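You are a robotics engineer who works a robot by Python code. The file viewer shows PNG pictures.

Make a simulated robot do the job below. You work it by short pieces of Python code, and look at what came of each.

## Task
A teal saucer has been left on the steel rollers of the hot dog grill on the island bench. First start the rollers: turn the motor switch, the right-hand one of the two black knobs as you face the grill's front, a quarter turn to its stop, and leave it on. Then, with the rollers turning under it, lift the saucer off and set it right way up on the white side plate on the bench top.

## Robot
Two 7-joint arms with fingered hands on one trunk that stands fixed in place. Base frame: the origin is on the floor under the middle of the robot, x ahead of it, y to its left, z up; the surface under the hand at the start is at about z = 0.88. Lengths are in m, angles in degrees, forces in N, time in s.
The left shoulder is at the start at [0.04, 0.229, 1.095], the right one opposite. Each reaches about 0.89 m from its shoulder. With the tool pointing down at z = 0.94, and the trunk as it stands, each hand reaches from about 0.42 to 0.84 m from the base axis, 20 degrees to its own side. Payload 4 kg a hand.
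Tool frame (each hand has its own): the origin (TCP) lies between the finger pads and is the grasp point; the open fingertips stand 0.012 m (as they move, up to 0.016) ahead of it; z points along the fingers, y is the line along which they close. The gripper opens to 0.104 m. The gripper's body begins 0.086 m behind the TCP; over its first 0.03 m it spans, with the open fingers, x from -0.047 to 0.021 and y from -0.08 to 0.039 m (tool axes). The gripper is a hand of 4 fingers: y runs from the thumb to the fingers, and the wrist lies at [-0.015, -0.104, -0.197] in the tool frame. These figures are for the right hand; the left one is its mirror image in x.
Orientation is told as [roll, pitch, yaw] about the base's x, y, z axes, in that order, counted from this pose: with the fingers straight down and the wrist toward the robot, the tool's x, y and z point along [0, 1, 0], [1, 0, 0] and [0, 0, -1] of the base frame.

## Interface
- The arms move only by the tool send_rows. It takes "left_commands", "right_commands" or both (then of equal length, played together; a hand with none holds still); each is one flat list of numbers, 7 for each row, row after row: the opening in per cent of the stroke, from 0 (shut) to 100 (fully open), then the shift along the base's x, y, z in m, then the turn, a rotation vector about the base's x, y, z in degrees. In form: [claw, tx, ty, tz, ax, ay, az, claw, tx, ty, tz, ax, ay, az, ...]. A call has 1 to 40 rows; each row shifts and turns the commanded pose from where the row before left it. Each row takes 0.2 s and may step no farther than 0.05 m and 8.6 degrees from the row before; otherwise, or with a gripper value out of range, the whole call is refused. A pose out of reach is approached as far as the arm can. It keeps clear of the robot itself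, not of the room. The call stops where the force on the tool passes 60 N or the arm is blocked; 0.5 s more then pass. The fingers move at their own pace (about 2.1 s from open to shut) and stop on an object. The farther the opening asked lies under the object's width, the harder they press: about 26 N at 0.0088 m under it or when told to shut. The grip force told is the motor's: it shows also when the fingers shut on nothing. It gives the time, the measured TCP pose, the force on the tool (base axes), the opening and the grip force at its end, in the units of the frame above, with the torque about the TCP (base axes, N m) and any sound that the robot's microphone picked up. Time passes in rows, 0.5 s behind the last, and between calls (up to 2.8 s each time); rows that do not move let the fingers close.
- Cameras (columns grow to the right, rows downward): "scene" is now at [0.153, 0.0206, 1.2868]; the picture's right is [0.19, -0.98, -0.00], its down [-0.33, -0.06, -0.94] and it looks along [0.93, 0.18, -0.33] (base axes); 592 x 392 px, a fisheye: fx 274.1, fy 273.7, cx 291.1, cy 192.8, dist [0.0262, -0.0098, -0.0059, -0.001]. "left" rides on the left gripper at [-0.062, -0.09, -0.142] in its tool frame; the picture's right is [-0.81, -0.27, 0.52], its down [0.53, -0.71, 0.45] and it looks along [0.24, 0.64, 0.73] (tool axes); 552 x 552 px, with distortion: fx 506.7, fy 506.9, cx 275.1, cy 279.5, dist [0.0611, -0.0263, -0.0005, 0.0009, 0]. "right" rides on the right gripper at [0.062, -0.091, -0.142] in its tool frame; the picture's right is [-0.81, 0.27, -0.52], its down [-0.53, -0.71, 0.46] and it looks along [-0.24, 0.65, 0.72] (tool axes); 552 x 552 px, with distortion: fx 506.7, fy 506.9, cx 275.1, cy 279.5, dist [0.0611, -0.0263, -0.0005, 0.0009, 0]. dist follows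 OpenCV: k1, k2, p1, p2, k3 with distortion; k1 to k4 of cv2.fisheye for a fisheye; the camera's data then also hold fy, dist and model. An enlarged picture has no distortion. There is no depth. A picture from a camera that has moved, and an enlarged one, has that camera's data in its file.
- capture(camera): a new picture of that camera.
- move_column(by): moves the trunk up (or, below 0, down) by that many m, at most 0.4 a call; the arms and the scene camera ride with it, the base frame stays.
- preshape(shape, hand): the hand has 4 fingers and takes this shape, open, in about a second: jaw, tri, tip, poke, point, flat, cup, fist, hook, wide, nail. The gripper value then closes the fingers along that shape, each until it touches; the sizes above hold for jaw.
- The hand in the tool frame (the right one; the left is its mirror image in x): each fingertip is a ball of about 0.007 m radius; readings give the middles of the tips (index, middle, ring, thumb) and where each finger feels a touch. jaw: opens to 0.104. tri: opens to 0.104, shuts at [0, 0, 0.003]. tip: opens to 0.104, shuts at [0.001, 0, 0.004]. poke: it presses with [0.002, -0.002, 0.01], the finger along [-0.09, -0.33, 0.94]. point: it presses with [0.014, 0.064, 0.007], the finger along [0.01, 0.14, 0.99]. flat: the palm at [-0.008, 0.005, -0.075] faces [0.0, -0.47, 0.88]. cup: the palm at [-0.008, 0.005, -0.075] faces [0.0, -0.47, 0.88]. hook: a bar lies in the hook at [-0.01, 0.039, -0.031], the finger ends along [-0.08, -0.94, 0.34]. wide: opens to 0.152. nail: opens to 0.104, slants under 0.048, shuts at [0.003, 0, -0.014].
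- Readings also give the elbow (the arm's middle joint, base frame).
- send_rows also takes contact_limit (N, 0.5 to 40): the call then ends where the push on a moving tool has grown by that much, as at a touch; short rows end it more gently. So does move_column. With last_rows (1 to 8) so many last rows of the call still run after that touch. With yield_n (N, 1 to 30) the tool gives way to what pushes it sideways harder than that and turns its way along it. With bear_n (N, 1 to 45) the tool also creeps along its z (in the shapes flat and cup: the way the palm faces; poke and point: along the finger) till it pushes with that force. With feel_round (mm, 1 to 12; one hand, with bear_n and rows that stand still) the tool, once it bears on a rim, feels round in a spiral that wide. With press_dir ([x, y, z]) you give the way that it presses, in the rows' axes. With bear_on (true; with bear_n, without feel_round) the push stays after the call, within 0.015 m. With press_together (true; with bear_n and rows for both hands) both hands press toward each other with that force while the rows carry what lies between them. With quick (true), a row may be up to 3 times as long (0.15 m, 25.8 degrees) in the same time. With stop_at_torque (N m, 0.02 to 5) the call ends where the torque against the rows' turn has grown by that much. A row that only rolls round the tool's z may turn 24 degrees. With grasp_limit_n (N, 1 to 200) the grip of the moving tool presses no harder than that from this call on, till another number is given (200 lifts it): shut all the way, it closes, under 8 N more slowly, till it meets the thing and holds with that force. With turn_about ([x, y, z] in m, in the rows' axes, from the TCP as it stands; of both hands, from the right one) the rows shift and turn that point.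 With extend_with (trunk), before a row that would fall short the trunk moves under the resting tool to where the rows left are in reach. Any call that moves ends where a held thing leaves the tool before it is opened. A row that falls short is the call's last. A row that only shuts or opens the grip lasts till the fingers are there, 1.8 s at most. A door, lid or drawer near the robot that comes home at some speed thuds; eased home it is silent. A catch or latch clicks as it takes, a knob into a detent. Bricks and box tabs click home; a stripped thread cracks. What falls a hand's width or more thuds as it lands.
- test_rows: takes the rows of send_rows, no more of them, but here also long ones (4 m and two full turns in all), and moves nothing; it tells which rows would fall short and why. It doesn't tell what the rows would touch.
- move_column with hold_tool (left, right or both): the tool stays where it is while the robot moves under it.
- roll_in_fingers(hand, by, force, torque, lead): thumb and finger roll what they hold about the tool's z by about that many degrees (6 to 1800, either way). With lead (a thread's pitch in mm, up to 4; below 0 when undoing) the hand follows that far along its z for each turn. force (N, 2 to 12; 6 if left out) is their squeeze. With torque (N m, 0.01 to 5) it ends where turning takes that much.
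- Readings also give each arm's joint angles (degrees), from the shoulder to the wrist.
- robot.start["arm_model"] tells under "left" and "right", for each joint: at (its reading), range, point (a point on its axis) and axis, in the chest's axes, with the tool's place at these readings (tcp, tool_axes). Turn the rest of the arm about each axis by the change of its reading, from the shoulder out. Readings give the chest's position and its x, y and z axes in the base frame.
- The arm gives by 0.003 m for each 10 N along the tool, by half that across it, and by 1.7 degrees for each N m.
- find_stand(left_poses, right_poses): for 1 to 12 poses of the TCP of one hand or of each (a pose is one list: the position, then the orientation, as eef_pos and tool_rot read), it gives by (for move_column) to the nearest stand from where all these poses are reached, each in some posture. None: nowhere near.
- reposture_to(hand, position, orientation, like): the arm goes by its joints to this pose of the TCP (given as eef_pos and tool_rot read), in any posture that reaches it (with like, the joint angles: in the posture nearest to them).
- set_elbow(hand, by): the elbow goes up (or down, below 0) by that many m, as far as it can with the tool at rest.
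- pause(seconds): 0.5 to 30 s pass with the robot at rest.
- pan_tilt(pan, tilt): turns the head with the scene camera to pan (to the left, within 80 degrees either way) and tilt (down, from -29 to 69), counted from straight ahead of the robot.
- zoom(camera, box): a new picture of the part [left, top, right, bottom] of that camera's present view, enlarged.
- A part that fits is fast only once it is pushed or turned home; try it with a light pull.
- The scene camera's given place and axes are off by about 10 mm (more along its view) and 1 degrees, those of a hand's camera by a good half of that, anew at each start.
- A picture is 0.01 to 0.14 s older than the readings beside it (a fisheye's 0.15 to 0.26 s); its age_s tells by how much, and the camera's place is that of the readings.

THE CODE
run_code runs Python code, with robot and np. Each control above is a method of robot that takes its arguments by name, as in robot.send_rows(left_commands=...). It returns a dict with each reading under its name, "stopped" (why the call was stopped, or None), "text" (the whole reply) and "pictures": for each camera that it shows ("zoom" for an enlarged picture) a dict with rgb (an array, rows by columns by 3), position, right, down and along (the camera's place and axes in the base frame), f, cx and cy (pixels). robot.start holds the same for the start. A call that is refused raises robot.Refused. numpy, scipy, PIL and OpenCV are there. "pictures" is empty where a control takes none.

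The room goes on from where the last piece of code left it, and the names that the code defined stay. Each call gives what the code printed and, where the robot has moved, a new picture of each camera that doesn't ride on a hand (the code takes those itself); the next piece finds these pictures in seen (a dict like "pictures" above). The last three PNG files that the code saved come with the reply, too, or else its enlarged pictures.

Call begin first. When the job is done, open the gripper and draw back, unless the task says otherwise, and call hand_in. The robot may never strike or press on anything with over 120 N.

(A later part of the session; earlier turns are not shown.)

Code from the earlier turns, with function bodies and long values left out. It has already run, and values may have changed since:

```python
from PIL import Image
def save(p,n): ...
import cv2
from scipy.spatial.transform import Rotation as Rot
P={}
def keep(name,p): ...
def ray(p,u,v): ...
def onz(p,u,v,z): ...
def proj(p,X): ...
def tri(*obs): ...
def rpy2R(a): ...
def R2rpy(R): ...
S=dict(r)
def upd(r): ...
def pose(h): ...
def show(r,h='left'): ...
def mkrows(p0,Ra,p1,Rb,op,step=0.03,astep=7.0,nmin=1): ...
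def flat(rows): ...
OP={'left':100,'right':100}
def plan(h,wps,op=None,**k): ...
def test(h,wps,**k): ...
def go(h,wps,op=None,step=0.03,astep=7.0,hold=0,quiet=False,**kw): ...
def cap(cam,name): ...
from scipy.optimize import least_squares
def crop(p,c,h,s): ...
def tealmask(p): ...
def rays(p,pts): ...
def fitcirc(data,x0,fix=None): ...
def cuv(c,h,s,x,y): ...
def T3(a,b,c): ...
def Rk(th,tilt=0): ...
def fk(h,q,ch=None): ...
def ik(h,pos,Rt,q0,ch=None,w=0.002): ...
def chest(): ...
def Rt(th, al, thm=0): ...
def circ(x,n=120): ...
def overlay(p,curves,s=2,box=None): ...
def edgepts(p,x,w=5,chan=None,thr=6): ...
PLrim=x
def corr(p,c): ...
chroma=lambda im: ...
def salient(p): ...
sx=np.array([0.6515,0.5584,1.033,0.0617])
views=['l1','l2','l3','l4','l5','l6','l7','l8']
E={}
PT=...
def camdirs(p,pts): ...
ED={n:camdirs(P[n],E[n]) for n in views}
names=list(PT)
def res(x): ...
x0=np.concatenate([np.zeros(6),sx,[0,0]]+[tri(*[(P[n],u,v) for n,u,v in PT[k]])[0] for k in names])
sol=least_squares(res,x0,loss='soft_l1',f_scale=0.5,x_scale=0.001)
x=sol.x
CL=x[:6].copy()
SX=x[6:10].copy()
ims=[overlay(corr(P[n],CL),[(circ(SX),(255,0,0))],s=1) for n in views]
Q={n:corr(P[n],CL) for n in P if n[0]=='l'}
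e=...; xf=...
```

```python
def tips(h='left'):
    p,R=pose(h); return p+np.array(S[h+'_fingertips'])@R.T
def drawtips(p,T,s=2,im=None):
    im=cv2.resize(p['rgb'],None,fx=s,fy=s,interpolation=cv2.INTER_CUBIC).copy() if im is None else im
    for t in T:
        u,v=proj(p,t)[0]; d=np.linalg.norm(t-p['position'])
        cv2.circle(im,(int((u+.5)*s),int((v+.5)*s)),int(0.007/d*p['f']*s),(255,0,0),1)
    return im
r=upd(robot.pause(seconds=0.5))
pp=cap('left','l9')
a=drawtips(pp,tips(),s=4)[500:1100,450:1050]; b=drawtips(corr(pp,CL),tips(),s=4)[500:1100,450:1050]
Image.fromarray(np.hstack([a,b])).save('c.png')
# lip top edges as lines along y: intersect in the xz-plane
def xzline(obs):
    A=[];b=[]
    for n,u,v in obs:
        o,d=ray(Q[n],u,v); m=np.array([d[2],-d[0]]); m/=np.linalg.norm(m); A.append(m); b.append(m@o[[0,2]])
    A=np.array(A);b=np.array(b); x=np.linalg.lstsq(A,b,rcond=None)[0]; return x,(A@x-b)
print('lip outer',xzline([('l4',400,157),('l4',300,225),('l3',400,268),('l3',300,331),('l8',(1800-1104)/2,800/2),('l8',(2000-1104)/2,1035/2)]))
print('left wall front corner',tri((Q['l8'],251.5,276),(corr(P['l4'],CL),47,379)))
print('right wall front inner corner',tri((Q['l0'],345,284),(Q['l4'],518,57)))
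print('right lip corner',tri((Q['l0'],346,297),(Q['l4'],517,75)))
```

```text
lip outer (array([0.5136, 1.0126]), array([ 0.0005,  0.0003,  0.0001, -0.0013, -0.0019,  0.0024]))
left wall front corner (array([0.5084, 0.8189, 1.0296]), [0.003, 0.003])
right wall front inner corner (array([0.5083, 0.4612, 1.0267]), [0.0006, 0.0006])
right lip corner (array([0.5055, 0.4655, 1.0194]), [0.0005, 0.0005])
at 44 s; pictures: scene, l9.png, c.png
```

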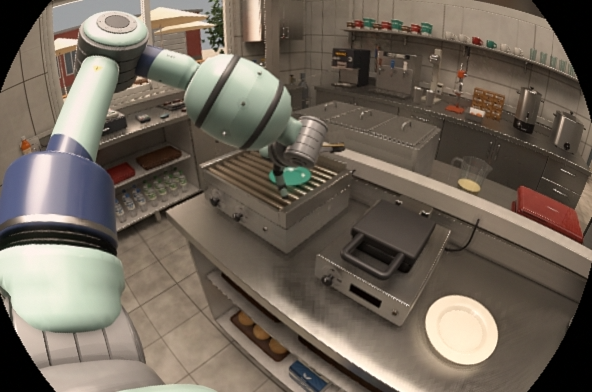

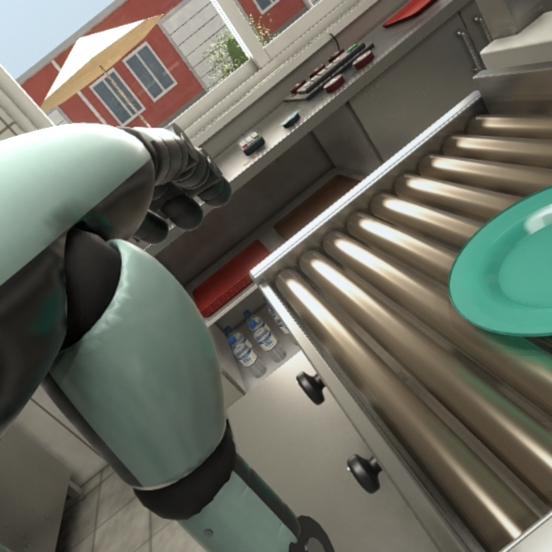

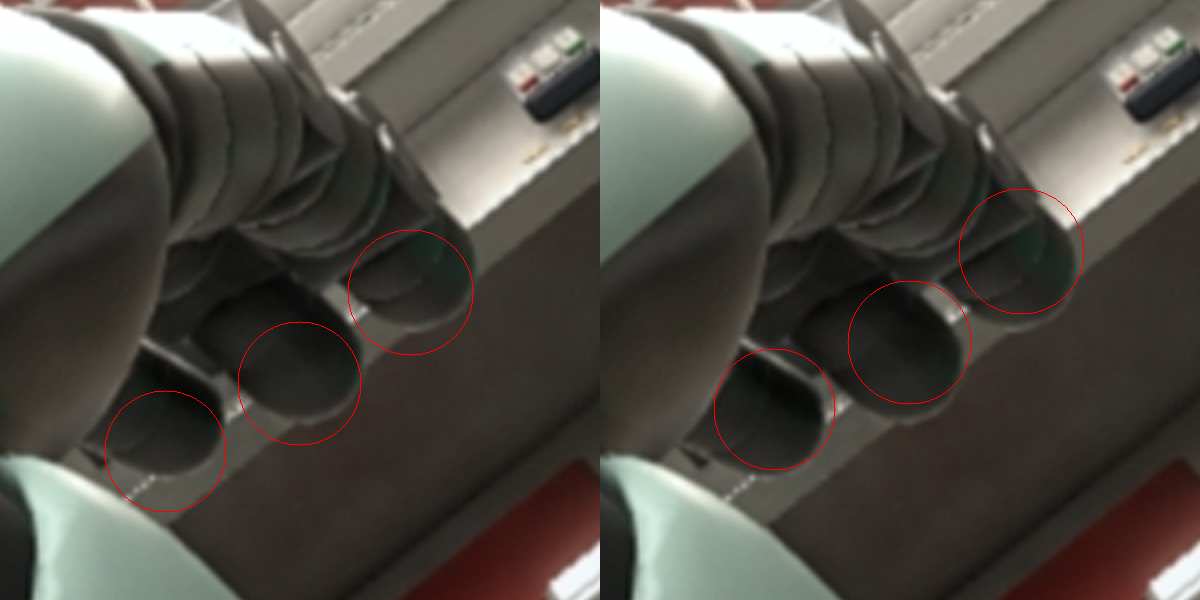

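```python
K=np.array([0.4853,0.6196,0.938])
def Rg(yaw,tilt=0,rx=0):
    # fingers down, closing axis at yaw; tilt about the closing axis (fingers lean away from robot)
    R=rpy2R([0,0,yaw]); return R@Rot.from_euler('y',-tilt,degrees=True).as_matrix()@Rot.from_euler('x',rx,degrees=True).as_matrix()
print(Rg(70,15)[:,2])
for yaw,tilt in [(60,0),(60,10),(70,10),(70,15),(80,20)]:
    rows=plan('left',[([0.70,0.56,1.10],Rg(yaw,tilt)),([0.739,0.56,1.08],None),([0.739,0.56,1.032],None)],step=0.05,astep=12)
    print(yaw,tilt,len(rows),robot.test_rows(left_commands=flat(rows))['text'].split('\n')[0])
for al,a,b in [(30,-50,40),(25,-55,35)]:
    rows=plan('left',[([0.42,0.60,1.08],Rt(0,45)),([0.44,0.62,0.97],Rt(a,al)),(K,None),(K,Rt(b,al)),([0.44,0.62,0.98],Rt(10,35)),([0.44,0.60,1.08],Rg(70,40)),([0.62,0.56,1.10],Rg(60,10))],step=0.07,astep=16)
    print(al,len(rows),robot.test_rows(left_commands=flat(rows))['text'].split('\n')[0])
```

```text
[ 0.2432 -0.0885 -0.9659]
60 0 7 left hand would fall short: row 6, 7 (row 6: joint 1, 2 at its end (1 is at the shoulder); short by 0.046 m and 0.0 degrees; no clear posture reaches the last pose from here; it does with the tool turned by [8.0, -29.0, 0.0] degrees about the base axes; with extend_with the robot looks for a place from which the rows are in reach)
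60 10 7 left hand would fall short: row 6, 7 (row 6: joint 1, 2 at its end (1 is at the shoulder); short by 0.022 m and 0.0 degrees; another posture of the arm reaches the last pose; with extend_with the robot looks for a place from which the rows are in reach)
70 10 7 left hand would fall short: row 6, 7 (row 6: joint 1, 2 at its end (1 is at the shoulder); short by 0.031 m and 0.0 degrees; another posture of the arm reaches the last pose; with extend_with the robot looks for a place from which the rows are in reach)
70 15 7 left hand would fall short: row 6, 7 (row 6: joint 1, 2 at its end (1 is at the shoulder); short by 0.017 m and 0.0 degrees; another posture of the arm reaches the last pose; with extend_with the robot looks for a place from which the rows are in reach)
80 20 7 left hand would fall short: row 6, 7 (row 6: joint 1, 2 at its end (1 is at the shoulder); short by 0.015 m and 0.0 degrees; another posture of the arm reaches the last pose; with extend_with the robot looks for a place from which the rows are in reach)
30 22 every row is in reach
25 22 every row is in reach
at 44 s; pictures: scene
```

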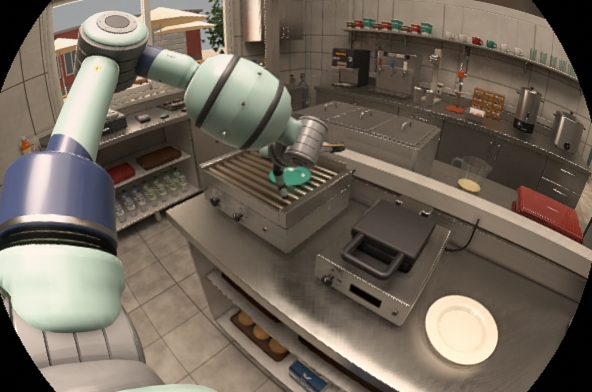

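```python
pp_,RR=np.array([0.45,0.56,1.16]),Rg(60,25)
for q0 in ([60,40,0,110,0,-95,50],[40,50,10,110,20,-95,50],[80,50,-30,110,20,-95,50],[45,25,40,110,0,-90,40]):
    q,e=ik('left',pp_,RR,np.array(q0,float)); print(q.round(0),round(e,2),fk('left',q)[2][[3,5]].round(2).tolist())
q=np.array([40,30,20,110,10,-90,40.])
for th in [-50,-25,0,20,40]:
    q,e=ik('left',K,Rt(th,30),q); print(th,q.round(0),round(e,2),fk('left',q)[2][[3,5]].round(2).tolist())
print(S['left_joint angles'])
```

```text
[  24.   48.   33.  117.   33. -114.   52.] 0.0 [[0.16, 0.5, 1.05], [0.31, 0.52, 1.33]]
[  24.   48.   33.  117.   33. -114.   52.] 0.0 [[0.16, 0.5, 1.05], [0.31, 0.52, 1.33]]
[ 76. 103. -63. 117.  67. -70.  87.] 0.0 [[0.01, 0.57, 1.27], [0.31, 0.52, 1.33]]
[  24.   48.   33.  117.   33. -114.   52.] 0.0 [[0.16, 0.5, 1.05], [0.31, 0.52, 1.33]]
-50 [ 30.  13.  67.  94.  17. -95.  68.] 0.0 [[0.23, 0.33, 0.96], [0.31, 0.62, 1.07]]
-25 [ 22.   6.  61. 104.  13. -76.  59.] 0.0 [[0.19, 0.29, 0.94], [0.31, 0.56, 1.06]]
0 [ 14.   1.  56. 107.  10. -52.  49.] 0.0 [[0.15, 0.26, 0.92], [0.31, 0.52, 1.02]]
20 [  8.  -1.  51. 105.   8. -30.  42.] 0.0 [[0.12, 0.25, 0.91], [0.31, 0.49, 0.98]]
40 [ 3.  1. 46. 99.  4. -7. 37.] 0.0 [[0.09, 0.26, 0.9], [0.31, 0.48, 0.94]]
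[-33.8, 132.0, 17.8, 117.0, 59.8, -91.3, 131.2]
at 44 s; pictures: none, as the robot has not moved
```

```python
go('left',[([0.45,0.60,1.13],Rg(55,35))])
r=upd(robot.set_elbow(hand='left',by=-0.35)); show(r)
for yaw,tilt in [(60,0),(60,10),(70,10),(70,15),(80,20)]:
    rows=plan('left',[([0.62,0.56,1.10],Rg(yaw,tilt)),([0.739,0.56,1.08],None),([0.739,0.56,1.032],None)],step=0.05,astep=12)
    print(yaw,tilt,len(rows),robot.test_rows(left_commands=flat(rows))['text'].split('\n')[0])
```

```text
t 46.0 stopped None
  eef_pos [0.4469, 0.6019, 1.1321]
  tool_rot [-34.7, 0.2, 55.4]
  wrist_force [0.5, -0.1, 0.0]
  ft_torque [-0.01, -0.01, 0.01]
  opening 0.1517
  grip_force 0.0
  joint angles [31.0, 121.6, -49.7, 110.5, 83.6, -22.0, 84.4]
  elbow [-0.024, 0.5339, 1.3943]
  >> left joints allow a turn about the tool's z of: [10.0, -160.0]
t 50.5 stopped None
  eef_pos [0.4464, 0.6021, 1.132]
  tool_rot [-34.6, -0.1, 55.4]
  wrist_force [-0.7, -0.3, -0.4]
  ft_torque [-0.02, -0.02, -0.02]
  opening 0.1517
  grip_force 0.2
  joint angles [163.4, 118.8, -127.9, 110.6, 59.3, -79.8, 60.9]
  elbow [0.0145, 0.5387, 1.1017]
  >> left hand out of reach, approached as far as the arm can: row 1
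60 0 8 left hand would fall short: row 7, 8 (row 7: the arm is stretched; short by 0.019 m and 0.0 degrees; no clear posture reaches the last pose from here; it does with the tool turned by [8.0, -29.0, 0.0] degrees about the base axes; with extend_with the robot looks for a place from which the rows are in reach)
60 10 8 every row is in reach
70 10 8 every row is in reach
70 15 8 every row is in reach
80 20 8 every row is in reach
at 51 s; pictures: scene
```

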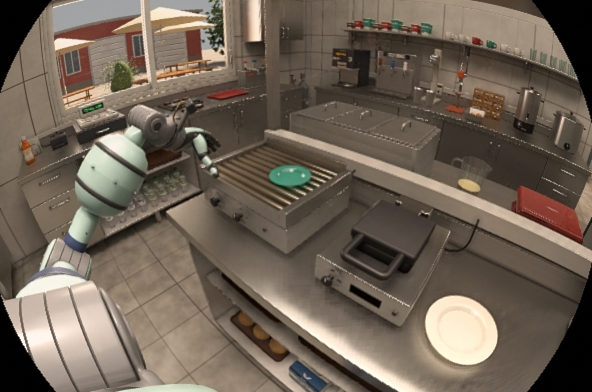

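```python
go('left',[([0.40,0.64,1.22],Rg(50,45))])
p,R=pose('left')
q,e=ik('left',p,R,np.array([10,50,45,110,40,-85,55.])); print(q.round(0),e)
qa=np.array(S['left_joint angles'])
for s in np.linspace(0,1,6): print(fk('left',qa+(q-qa)*s)[0].round(2),fk('left',qa+(q-qa)*s)[2][3].round(2))
```

```text
t 51.9 stopped None
  eef_pos [0.4005, 0.6397, 1.2207]
  tool_rot [-45.0, 0.4, 49.5]
  wrist_force [0.6, -0.3, -0.1]
  ft_torque [0.0, -0.01, 0.02]
  opening 0.1517
  grip_force 0.0
  joint angles [147.6, 114.3, -102.9, 100.2, 82.1, -77.8, 50.1]
  elbow [-0.0184, 0.554, 1.1439]
  >> left joints allow a turn about the tool's z of: [110.0, -90.0]
[  14.   56.   58.  100.   62. -102.   42.] 0.000523709829406481
[0.4  0.64 1.22] [-0.    0.55  1.14]
[0.39 0.64 1.33] [0.01 0.57 1.23]
[0.43 0.58 1.4 ] [0.07 0.57 1.27]
[0.47 0.54 1.4 ] [0.13 0.57 1.25]
[0.47 0.56 1.34] [0.15 0.55 1.17]
[0.4  0.64 1.22] [0.11 0.53 1.08]
at 52 s; pictures: scene
```

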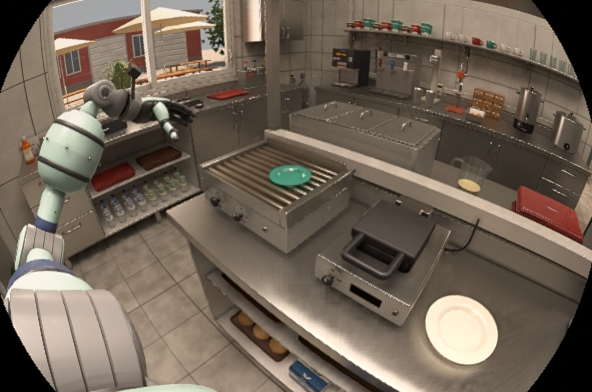

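```python
try:
    r=upd(robot.reposture_to(hand='left',position=list(map(float,p)),orientation=list(map(float,R2rpy(R))),like=list(map(float,q)))); show(r)
except robot.Refused as ex: print('refused',ex)
for al,a,b in [(30,-50,40)]:
  for yaw,tilt in [(70,10),(70,15)]:
    rows=plan('left',[([0.42,0.60,1.08],Rt(0,45)),([0.44,0.62,0.97],Rt(a,al)),(K,None),(K,Rt(b,al)),([0.44,0.62,0.98],Rt(10,35)),([0.44,0.60,1.08],Rg(70,40)),([0.62,0.56,1.10],Rg(yaw,tilt)),([0.739,0.56,1.08],None),([0.739,0.56,1.032],None)],step=0.07,astep=16)
    print(al,len(rows),robot.test_rows(left_commands=flat(rows))['text'].split('\n')[0])
```

```text
t 58.6 stopped None
  eef_pos [0.4016, 0.6394, 1.221]
  tool_rot [-44.8, 0.1, 49.6]
  wrist_force [-0.2, 0.2, -0.5]
  ft_torque [-0.02, 0.01, 0.0]
  opening 0.1517
  grip_force 0.1
  joint angles [7.8, 58.1, 59.7, 100.2, 65.6, -98.4, 44.1]
  elbow [0.0754, 0.5336, 1.09]
30 24 every row is in reach
30 24 every row is in reach
at 59 s; pictures: scene
```

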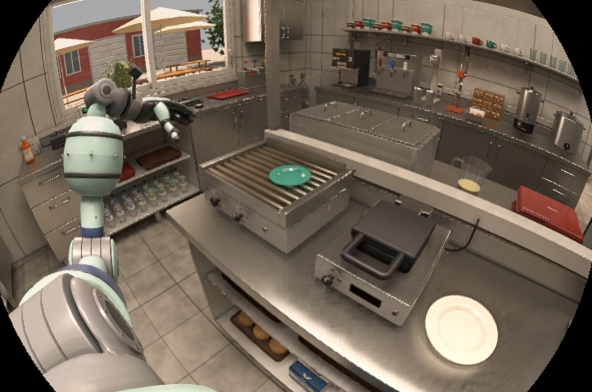

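```python
import time
ZR,RS=1.0345,0.0615
gx=np.arange(0.44,0.84,0.002); gy=np.arange(0.44,0.72,0.002)
GX,GY=np.meshgrid(gx,gy,indexing='ij'); GP=np.stack([GX.ravel(),GY.ravel(),np.full(GX.size,ZR)],1)
def fastproj(p,X):
    X=X-np.array(p['position']); a=X@p['right'];b=X@p['down'];c=X@p['along']
    if p.get('model')=='fisheye':
        rr=np.hypot(a,b)+1e-9; th=np.arctan2(rr,c); k=p['dist']; td=th*(1+k[0]*th**2+k[1]*th**4+k[2]*th**6+k[3]*th**8)
        return p['cx']+p['f']*td*a/rr, p['cy']+p['fy']*td*b/rr, c>0
    c=np.maximum(c,1e-3); x=a/c;y=b/c;r2=x*x+y*y; d=p.get('dist'); d=np.zeros(5) if d is None else d
    k=1+d[0]*r2+d[1]*r2*r2
    return p['cx']+p['f']*(x*k+2*d[2]*x*y+d[3]*(r2+2*x*x)), p['cy']+p.get('fy',p['f'])*(y*k+d[2]*(r2+2*y*y)+2*d[3]*x*y), r2<1.0
yy,xx=np.mgrid[-36:37,-36:37]; rr_=np.hypot(xx,yy)*0.002
TK=((rr_<RS)&(rr_>RS-0.010)).astype(np.float32)-((rr_>=RS)&(rr_<RS+0.0085)).astype(np.float32)+0.15*(rr_<RS-0.010).astype(np.float32)
def track(p,refine=True):
    im=p['rgb'].astype(np.float32); sc=np.clip((im[...,1]-im[...,0]-30)/25,0,1)
    u,v,ok=fastproj(p,GP)
    top=cv2.remap(sc,u.reshape(GX.shape).astype(np.float32),v.reshape(GX.shape).astype(np.float32),cv2.INTER_LINEAR,borderValue=0)*ok.reshape(GX.shape)
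    cc=cv2.filter2D(top.astype(np.float32),-1,TK,borderType=cv2.BORDER_CONSTANT)
    i,j=np.unravel_index(cc.argmax(),cc.shape); x=np.array([gx[i],gy[j],ZR,RS]); q=cc.max()/TK[TK>0].sum()
    n=0;e=0
    if refine and q>0.15:
        ep=edgepts(p,x,w=6,chan=chroma,thr=10); n=len(ep)
        if n>25:
            K_=np.array([[p['f'],0,p['cx']],[0,p.get('fy',p['f']),p['cy']],[0,0,1.]])
            xy=cv2.undistortPoints(ep[:,None,:],K_,np.array(p.get('dist',np.zeros(5))))[:,0]
            D=xy[:,:1]*p['right']+xy[:,1:]*p['down']+p['along']; o=np.array(p['position']); X=(o+D*((ZR-o[2])/D[:,2])[:,None])[:,:2]
            c=x[:2].copy()
            for it in range(8):
                d=X-c; rr=np.linalg.norm(d,axis=1); rs=rr-RS-0.0003; w=1/(1+(rs/0.001)**2); J=d/rr[:,None]
                c+=np.linalg.solve((J*w[:,None]).T@J+1e-3*np.eye(2),(J*w[:,None]).T@rs)
            x[:2]=c; e=float(np.median(abs(rs)))
    return x[:2],round(float(q),2),n,round(e,4)
for n in ['l0']+views:
    t0=time.time(); print(n,track(Q[n]),round(time.time()-t0,3))
r=robot.capture(camera='scene'); print(r.keys()); print(track(r['pictures']['scene'],False))
def tcp_for(Rm,off=(0.0025,0,0.004),Kp=None): return (K if Kp is None else Kp)-Rm@np.array(off)
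AL=28
go('left',[([0.42,0.61,1.10],Rt(-10,40)),([0.43,0.62,1.00],Rt(-50,AL))],op=32)
print(S['left_fingertips'])
cap('left','l10'); keep('a',robot.zoom(camera='scene',box=[130,130,270,270])['pictures']['zoom'])
```

```text
l0 (array([0.6496, 0.5606]), 0.23, 40, 0.0004) 0.133
l1 (array([0.6477, 0.5603]), 0.92, 120, 0.0006) 0.031
l2 (array([0.6494, 0.5605]), 0.93, 120, 0.0006) 0.03
l3 (array([0.6485, 0.5605]), 0.88, 95, 0.0007) 0.029
l4 (array([0.649 , 0.5593]), 0.74, 112, 0.0015) 0.033
l5 (array([0.6492, 0.5609]), 0.92, 115, 0.0004) 0.031
l6 (array([0.6491, 0.5594]), 0.8, 105, 0.0004) 0.03
l7 (array([0.6486, 0.5604]), 0.61, 95, 0.0002) 0.03
l8 (array([0.6494, 0.5602]), 0.41, 51, 0.0006) 0.025
dict_keys(['stopped', 'text', 'taken', 'pictures'])
(array([0.69 , 0.586]), 0.6, 0, 0)
t 61.7 stopped None
  eef_pos [0.4283, 0.6194, 0.9999]
  tool_rot [-62.2, 50.3, 89.8]
  wrist_force [0.8, 0.5, -0.5]
  ft_torque [0.03, -0.03, 0.02]
  opening 0.049
  grip_force 0.0
  joint angles [6.9, 25.2, 58.8, 106.3, 41.8, -95.4, 93.3]
  elbow [0.0916, 0.4004, 0.9476]
  >> left joints allow a turn about the tool's z of: [230.0, -100.0]
[[-0.0052, 0.0312, 0.0049], [0.0102, 0.0309, 0.0036], [0.0271, 0.0318, 0.0002], [0.0002, -0.0331, 0.0027]]
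at 62 s; pictures: scene, l10.png, a.png
```

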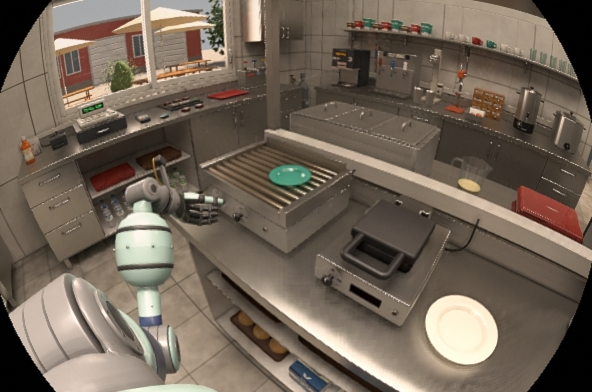

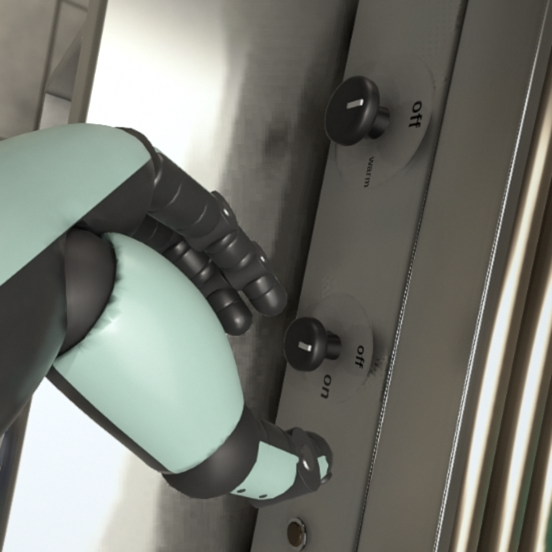

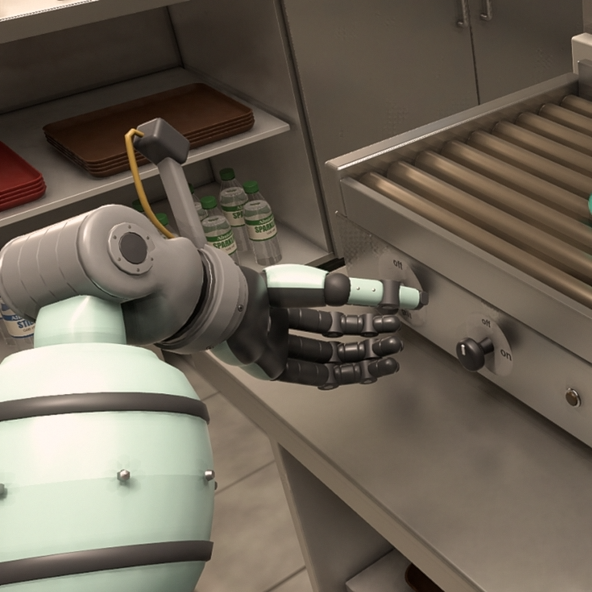

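```python
def kcirc(x,r,c=None,n=60):
    c=K if c is None else c
    a=np.linspace(0,2*np.pi,n,endpoint=False); return np.stack([np.full(n,x),c[1]+r*np.cos(a),c[2]+r*np.sin(a)],1)
upd(robot.pause(seconds=0.5)); Q['l10']=corr(cap('left','l10'),CL)
cur=[(kcirc(0.4805,0.0135),(255,0,0)),(kcirc(0.490,0.0135),(0,255,0)),(kcirc(0.5035,0.03),(0,0,255))]
ims=[overlay(Q['l10'],cur,s=5,box=(260,290,380,410)),overlay(Q['l4'],cur,s=5,box=(292,258,412,378)),overlay(Q['l8'],cur,s=5,box=(303,415,423,535))]
Image.fromarray(np.hstack(ims)).save('b.png')
# bench height from its left edge (line along x): intersect in the yz-plane
def yzline(obs):
    A=[];b=[]
    for n,u,v in obs:
        o,d=ray(Q[n],u,v); m=np.array([d[2],-d[1]]); m/=np.linalg.norm(m); A.append(m); b.append(m@o[[1,2]])
    A=np.array(A);b=np.array(b); x=np.linalg.lstsq(A,b,rcond=None)[0]; return x,(A@x-b)
print(yzline([('l3',181,484),('l3',189,550),('l4',120,460),('l4',108,550),('l8',260,385),('l8',290,360)]))
print(xzline([('l4',497,551),('l4',551,520),('l10',104,2),('l10',89,120)]))
```

```text
(array([0.8978, 0.8829]), array([-0.0003,  0.0007,  0.0003, -0.0012, -0.0003,  0.0008]))
(array([0.3828, 0.8194]), array([-0.0019,  0.0017, -0.0017,  0.0018]))
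at 62 s; pictures: scene, l10.png, b.png
```

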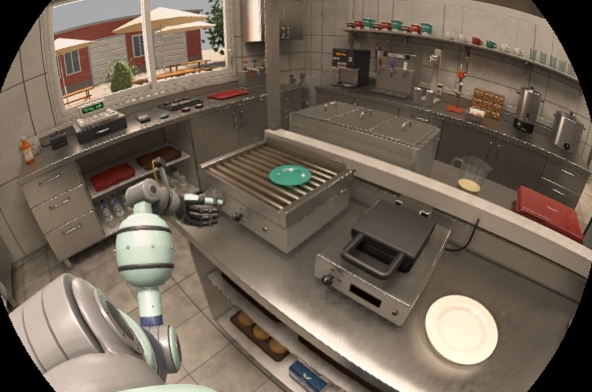

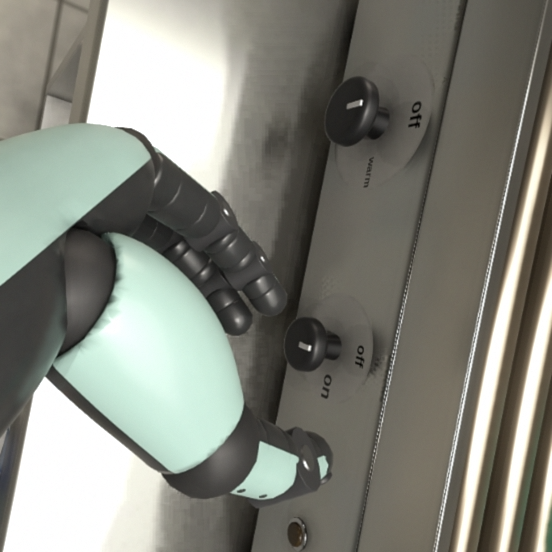

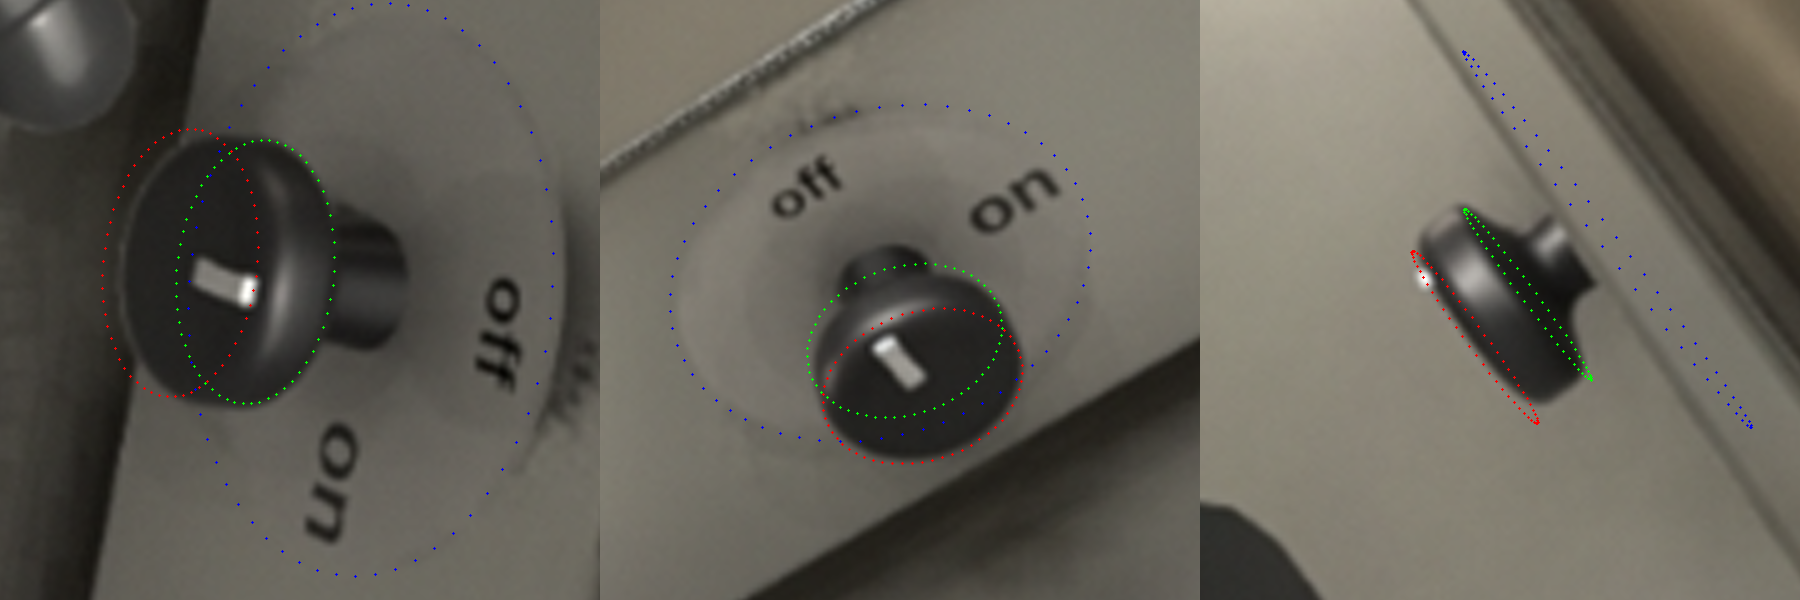

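```python
K=np.array([0.4868,0.6194,0.938]); AL=26; TH0=-52
back=np.array([-0.03,0,0])
Ra=Rt(TH0,AL)
r=go('left',[(tcp_for(Ra)+back+[0,0,0.02],Ra)],op=30,quiet=True)
r=go('left',[(tcp_for(Ra)+back,Ra)],step=0.005,contact_limit=4)
keep('a',robot.zoom(camera='scene',box=[165,165,265,265])['pictures']['zoom'])
if not r['stopped']:
    wps=[(tcp_for(Rt(t,AL))+back,Rt(t,AL)) for t in np.linspace(TH0,42,17)[1:]]
    r=go('left',wps,op=18,contact_limit=4)
    keep('b',robot.zoom(camera='scene',box=[165,165,265,265])['pictures']['zoom'])
    cap('left','c')
```

```text
t 64.2 stopped None
  eef_pos [0.4549, 0.6238, 0.9412]
  tool_rot [-64.2, 52.5, 89.8]
  wrist_force [-0.5, -0.4, 0.1]
  ft_torque [-0.02, -0.01, 0.01]
  opening 0.0456
  grip_force 0.0
  joint angles [7.7, 21.1, 56.6, 98.5, 39.4, -85.9, 90.1]
  elbow [0.1002, 0.3763, 0.9379]
  >> left joints allow a turn about the tool's z of: [160.0, -120.0]
t 68.1 stopped None
  eef_pos [0.4543, 0.615, 0.9393]
  tool_rot [-64.0, -42.1, 89.9]
  wrist_force [0.0, -0.5, 0.5]
  ft_torque [-0.02, 0.03, 0.0]
  opening 0.0273
  grip_force 0.0
  joint angles [-5.3, 3.5, 44.4, 101.4, -14.3, -1.3, 63.4]
  elbow [0.0297, 0.275, 0.9033]
  >> left joints allow a turn about the tool's z of: [270.0, -260.0]
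at 68 s; pictures: scene, a.png, b.png, c.png
```

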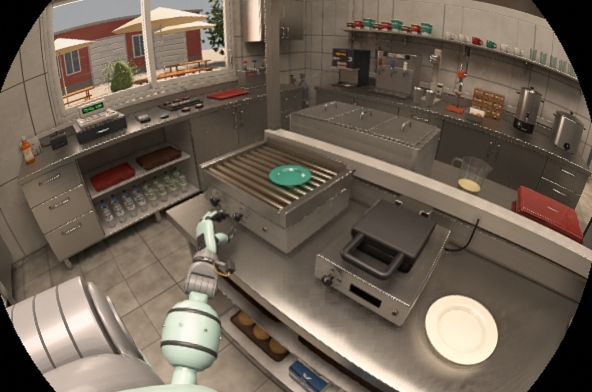

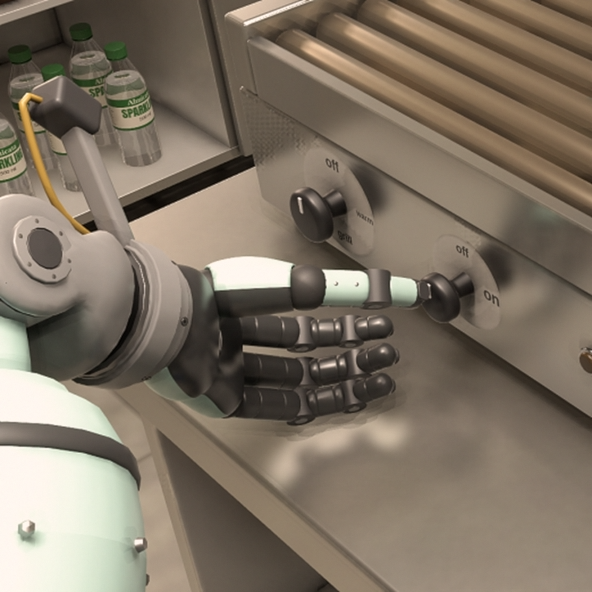

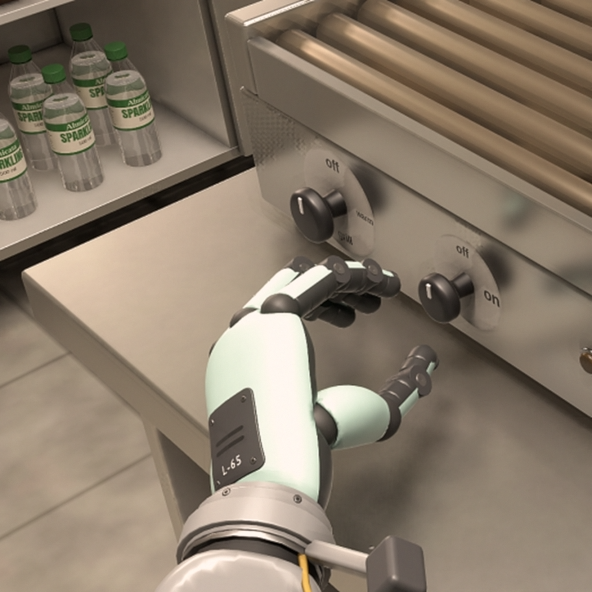

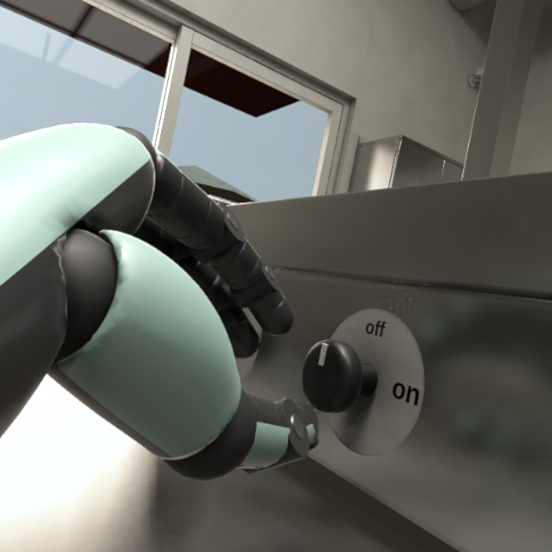

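```python
def chain(p,R,segs):
    rows=[]
    for q,Qm,op,n in segs:
        q=p if q is None else np.array(q,float); Qm=R if Qm is None else Qm
        rows+=mkrows(p,R,q,Qm,op,step=0.048,astep=8.4,nmin=n); p,R=q,Qm
    return rows
HOV=np.array([0.58,0.54,1.11]); RH=Rg(55,0)
def exit_rows(p,R):
    return chain(p,R,[(None,None,30,2),(p+[-0.02,0,0.008],None,30,1),([0.44,0.61,1.0],Rt(15,35),40,1),([0.45,0.59,1.09],Rg(75,32),100,1),(HOV,RH,100,1)])
p,R=pose('left'); t0=S['t']
rows=exit_rows(p,R); print(len(rows),robot.test_rows(left_commands=flat(rows))['text'])
r=upd(robot.send_rows(left_commands=flat(rows))); OP['left']=100; show(r); print('dt',r['t']-t0)
for k in range(3):
    pp=corr(robot.capture(camera='left')['pictures']['left'],CL); print(S['t'],track(pp),pp['age_s']); upd(robot.pause(seconds=0.5))
save(pp,'a.png'); print(robot.capture(camera='left')['taken'])
```

```text
16 every row is in reach
left fingertips at the last pose, as now bent (base frame): [[0.597, 0.555, 1.107], [0.583, 0.564, 1.107], [0.57, 0.574, 1.111], [0.568, 0.524, 1.108]]
t 73.1 stopped None
  eef_pos [0.5802, 0.5385, 1.1086]
  tool_rot [0.2, -0.2, 54.9]
  wrist_force [0.5, -0.1, 0.3]
  ft_torque [0.02, -0.02, 0.03]
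  opening 0.1516
  grip_force 0.1
  joint angles [50.2, 46.6, -9.9, 89.7, 17.8, -109.3, 45.1]
  elbow [0.2463, 0.4752, 1.1123]
  >> left joints allow a turn about the tool's z of: [120.0, -20.0]
dt 5.0
73.1 (array([0.6481, 0.5588]), 0.94, 116, 0.0005) 0.031
73.6 (array([0.648 , 0.5588]), 0.94, 117, 0.0005) 0.039
74.1 (array([0.6481, 0.5588]), 0.94, 117, 0.0005) 0.047
at 75 s; pictures: scene, a.png
```

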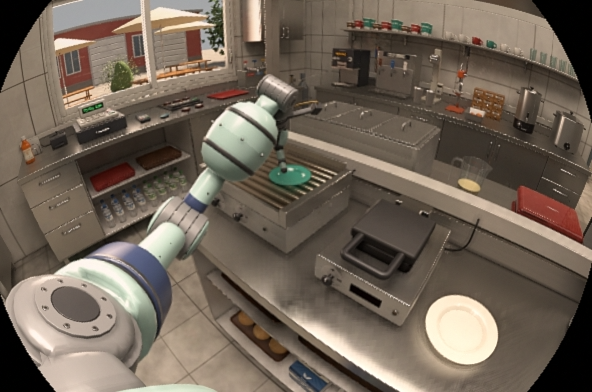

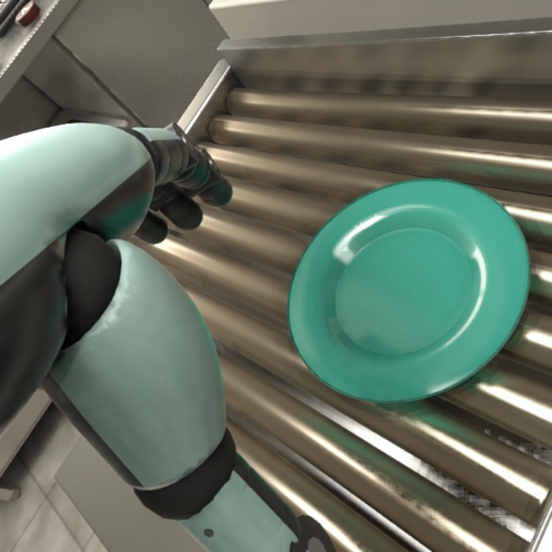

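```python
upd(robot.pan_tilt(pan=0,tilt=38))
w=[([0.54,0.30,1.14],Rg(30)),([0.50,0.04,1.09],Rg(5))]
test('left',w+[([0.573,-0.028,0.95],Rg(0)),([0.573,-0.028,0.895],None)])
go('left',w,step=0.04); upd(robot.pause(seconds=0.5)); Q['p1']=corr(cap('left','p1'),CL)
go('left',[([0.52,-0.08,1.03],Rg(60))],op=80); upd(robot.pause(seconds=0.5)); Q['p2']=corr(cap('left','p2'),CL)
keep('a',robot.zoom(camera='scene',box=[250,60,450,260])['pictures']['zoom'])
```

```text
26 rows: every row is in reach
left fingertips at the last pose, as now bent (base frame): [[0.655, -0.031, 0.911], [0.656, -0.014, 0.91], [0.656, 0.002, 0.914], [0.489, -0.026, 0.912]]
t 79.4 stopped None
  eef_pos [0.5004, 0.0427, 1.0885]
  tool_rot [0.2, -0.1, 5.2]
  wrist_force [-0.6, -0.5, -0.2]
  ft_torque [0.08, 0.0, -0.02]
  opening 0.1516
  grip_force 0.2
  joint angles [85.6, 26.4, -75.8, 119.5, 53.6, -104.9, 88.4]
  elbow [0.3597, 0.3549, 1.2202]
  >> left joints allow a turn about the tool's z of: [240.0, -120.0]
t 82.7 stopped None
  eef_pos [0.5184, -0.0802, 1.0291]
  tool_rot [0.2, -0.2, 59.8]
  wrist_force [0.4, -0.3, 0.0]
  ft_torque [-0.02, -0.01, -0.02]
  opening 0.1219
  grip_force 0.0
  joint angles [94.1, -8.9, -96.0, 75.9, 72.0, -114.4, 140.3]
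  elbow [0.3754, 0.1458, 1.2566]
  >> left joints allow a turn about the tool's z of: [230.0, -40.0]
at 83 s; pictures: scene, p1.png, p2.png, a.png
```

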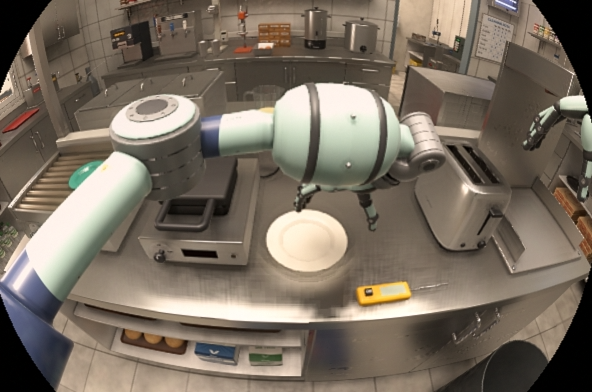

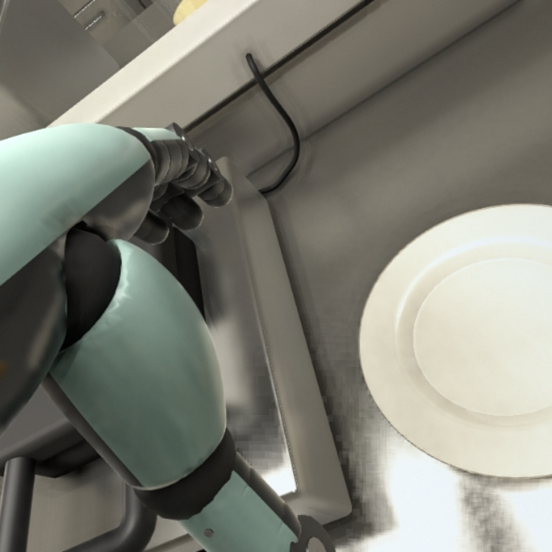

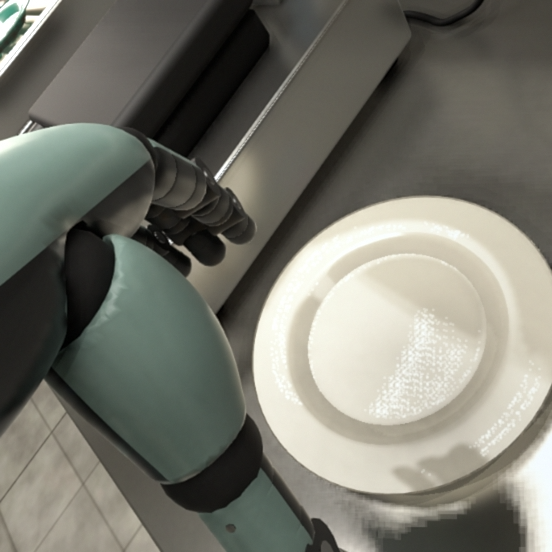

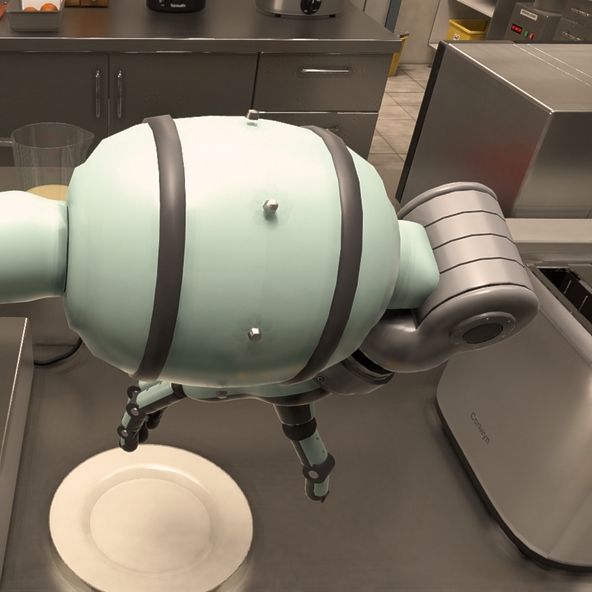

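```python
x=PLrim.copy()
for it in range(2): x,e=fitcirc([rays(Q[n],edgepts(Q[n],x,w=7 if it==0 else 4,thr=15)) for n in ['p1','p2']],x)
print('rim',x,e); PLrimL=x
xf,e=fitcirc([rays(Q[n],v) for n,v in {'p1':[(510,257),(450,273),(414,340),(445,395),(510,416)],'p2':[(400,254),(455,270),(485,325),(450,397),(380,424),(325,400),(308,355),(335,283)]}.items()],[0.573,-0.028,0.885,0.058]);print('floor',xf,e)
Image.fromarray(np.hstack([overlay(Q[n],[(circ(x),(255,0,0)),(circ(xf),(0,0,255))],box=(232,180,552,500)) for n in ['p1','p2']])).save('a.png')
upd(robot.pan_tilt(pan=42,tilt=30))
go('left',[([0.52,0.05,1.12],Rg(15)),([0.50,0.35,1.14],Rg(35)),([0.45,0.58,1.11],Rg(65,30)),([0.43,0.62,1.0],Rt(-50,30))],op=30,step=0.04)
```

```text
rim [ 0.573  -0.0306  0.9001  0.0942] 0.00023968527525786848
floor [ 0.5716 -0.0309  0.8918  0.0561] 0.00033947942137749904
t 91.6 stopped None
  eef_pos [0.4308, 0.6213, 0.9996]
  tool_rot [-60.5, 50.1, 90.0]
  wrist_force [-0.4, -0.1, -0.7]
  ft_torque [-0.01, 0.0, 0.03]
  opening 0.0446
  grip_force 0.0
  joint angles [112.2, 115.5, -120.5, 105.4, 78.1, -37.5, 127.3]
  elbow [-0.0706, 0.5507, 1.1852]
  >> left joints allow a turn about the tool's z of: [140.0, -90.0]
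at 92 s; pictures: scene, a.png
```

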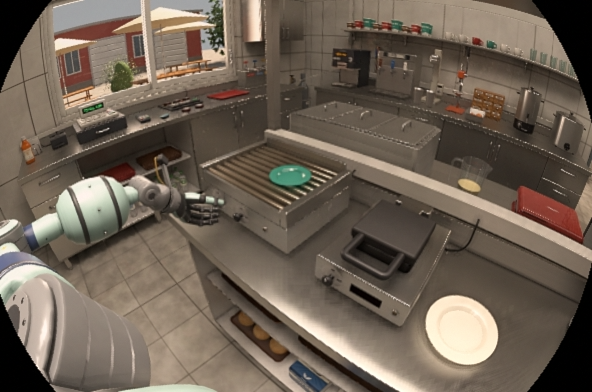

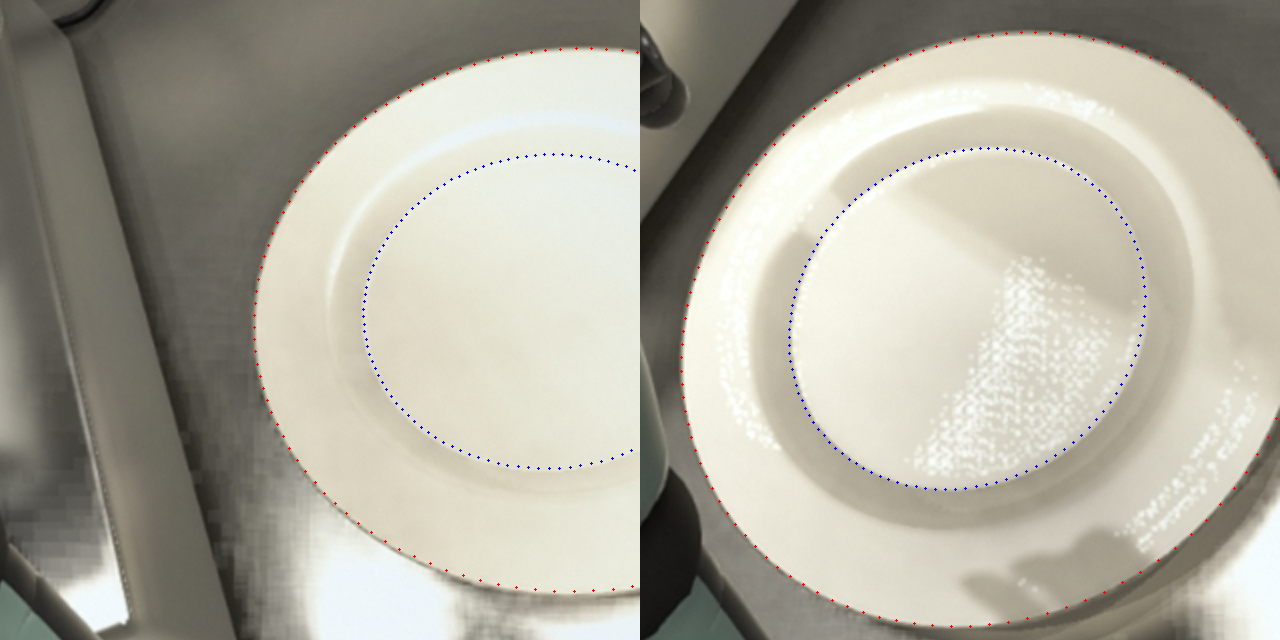

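```python
PLC=np.array([0.5725,-0.0305])
go('left',[([0.41,0.63,1.10],Rt(-30,35)),([0.40,0.64,1.22],Rg(50,45))])
p,R=pose('left')
q,e=ik('left',p,R,np.array([10,50,45,110,40,-85,55.])); print(q.round(0),e)
qa=np.array(S['left_joint angles'])
for s in np.linspace(0,1,6): print(fk('left',qa+(q-qa)*s)[0].round(2),fk('left',qa+(q-qa)*s)[2][3].round(2))
r=upd(robot.reposture_to(hand='left',position=list(map(float,p)),orientation=list(map(float,R2rpy(R))),like=list(map(float,q)))); show(r)
TH0=-54; Ra=Rt(TH0,AL)
go('left',[([0.42,0.61,1.10],Rt(-10,40)),([0.43,0.62,1.00],Rt(-50,AL)),(tcp_for(Ra)+back+[0,0,0.015],Ra)],op=30)
```

```text
t 94.4 stopped None
  eef_pos [0.4003, 0.641, 1.2237]
  tool_rot [-44.7, -0.1, 49.7]
  wrist_force [1.1, 0.3, 0.1]
  ft_torque [-0.01, 0.0, -0.06]
  opening 0.0446
  grip_force 0.1
  joint angles [115.3, 113.4, -85.4, 100.5, 92.0, -63.4, 51.0]
  elbow [-0.0589, 0.5566, 1.2048]
  >> left joints allow a turn about the tool's z of: [110.0, -80.0]
[  14.   56.   58.  100.   62. -102.   42.] 0.0005186243678799591
[0.4  0.64 1.22] [-0.05  0.56  1.2 ]
[0.44 0.6  1.32] [0.01 0.57 1.26]
[0.47 0.55 1.36] [0.07 0.57 1.27]
[0.49 0.53 1.37] [0.13 0.57 1.23]
[0.47 0.56 1.32] [0.14 0.55 1.16]
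[0.4  0.64 1.22] [0.11 0.53 1.09]
t 101.4 stopped None
  eef_pos [0.3994, 0.6407, 1.223]
  tool_rot [-44.8, -0.1, 49.5]
  wrist_force [0.3, 0.1, 0.5]
  ft_torque [-0.01, 0.0, 0.0]
  opening 0.0448
  grip_force 0.0
  joint angles [-51.7, 67.2, 88.0, 100.0, 88.1, -69.4, 50.7]
  elbow [-0.0407, 0.5591, 1.1767]
t 105.0 stopped None
  eef_pos [0.4576, 0.624, 0.9547]
  tool_rot [-63.6, 54.1, 90.1]
  wrist_force [0.2, -0.6, -1.2]
  ft_torque [0.02, -0.02, 0.03]
  opening 0.0448
  grip_force 0.1
  joint angles [-30.1, 52.2, 39.2, 98.7, 68.0, -51.2, 120.1]
  elbow [-0.0378, 0.5126, 1.0626]
  >> left joints allow a turn about the tool's z of: [170.0, -120.0]
at 105 s; pictures: scene
```

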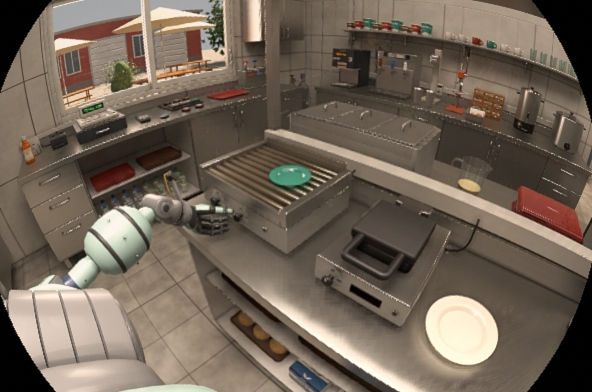

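```python
r=upd(robot.set_elbow(hand='left',by=-0.125)); show(r)
p,R=pose('left'); Rb=Rt(TH0+92,AL)
rows=chain(p,R,[(tcp_for(Ra),Ra,30,1)]+[(tcp_for(Rt(t,AL)),Rt(t,AL),0,1) for t in np.linspace(TH0,TH0+92,7)[1:]])
rows=plan('left',[(tcp_for(Ra),Ra),(tcp_for(Rb),Rb),([0.44,0.61,1.0],Rt(15,35)),([0.45,0.59,1.09],Rg(75,32)),(HOV,RH),([0.739,0.56,1.08],Rg(70,12)),([0.739,0.56,1.03],None)],step=0.06,astep=12)
print(len(rows),robot.test_rows(left_commands=flat(rows))['text'])
r=go('left',[(tcp_for(Ra)+back,Ra),(tcp_for(Ra),Ra)],step=0.006,contact_limit=4,hold=2)
print(tcp_for(Ra)); print(tips())
pp=corr(cap('left','k1'),CL)
keep('a',robot.zoom(camera='scene',box=[195,180,265,250])['pictures']['zoom'])
```

```text
t 106.7 stopped None
  eef_pos [0.4569, 0.6215, 0.9552]
  tool_rot [-63.6, 54.1, 90.2]
  wrist_force [0.3, 0.2, 0.3]
  ft_torque [-0.02, -0.01, -0.01]
  opening 0.0448
  grip_force 0.1
  joint angles [8.9, 22.5, 56.5, 98.8, 39.9, -89.0, 92.1]
  elbow [0.1044, 0.3849, 0.9436]
23 every row is in reach
left fingertips at the last pose, as now bent (base frame): [[0.753, 0.587, 1.028], [0.737, 0.592, 1.024], [0.722, 0.598, 1.025], [0.727, 0.532, 1.028]]
t 109.0 stopped None
  eef_pos [0.4826, 0.6242, 0.9404]
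  tool_rot [-64.0, 53.8, 90.2]
  wrist_force [-0.7, 0.0, -0.4]
  ft_torque [0.03, -0.01, 0.04]
  opening 0.0448
  grip_force 0.0
  joint angles [11.1, 22.3, 53.7, 94.6, 37.6, -84.8, 91.6]
  elbow [0.117, 0.3804, 0.9471]
  >> left joints allow a turn about the tool's z of: [150.0, -100.0]
[0.4843 0.6226 0.9404]
[[0.4885 0.6453 0.9179]
 [0.4811 0.6324 0.9099]
 [0.4706 0.6233 0.9015]
 [0.4849 0.6047 0.965 ]]
at 109 s; pictures: scene, k1.png, a.png
```

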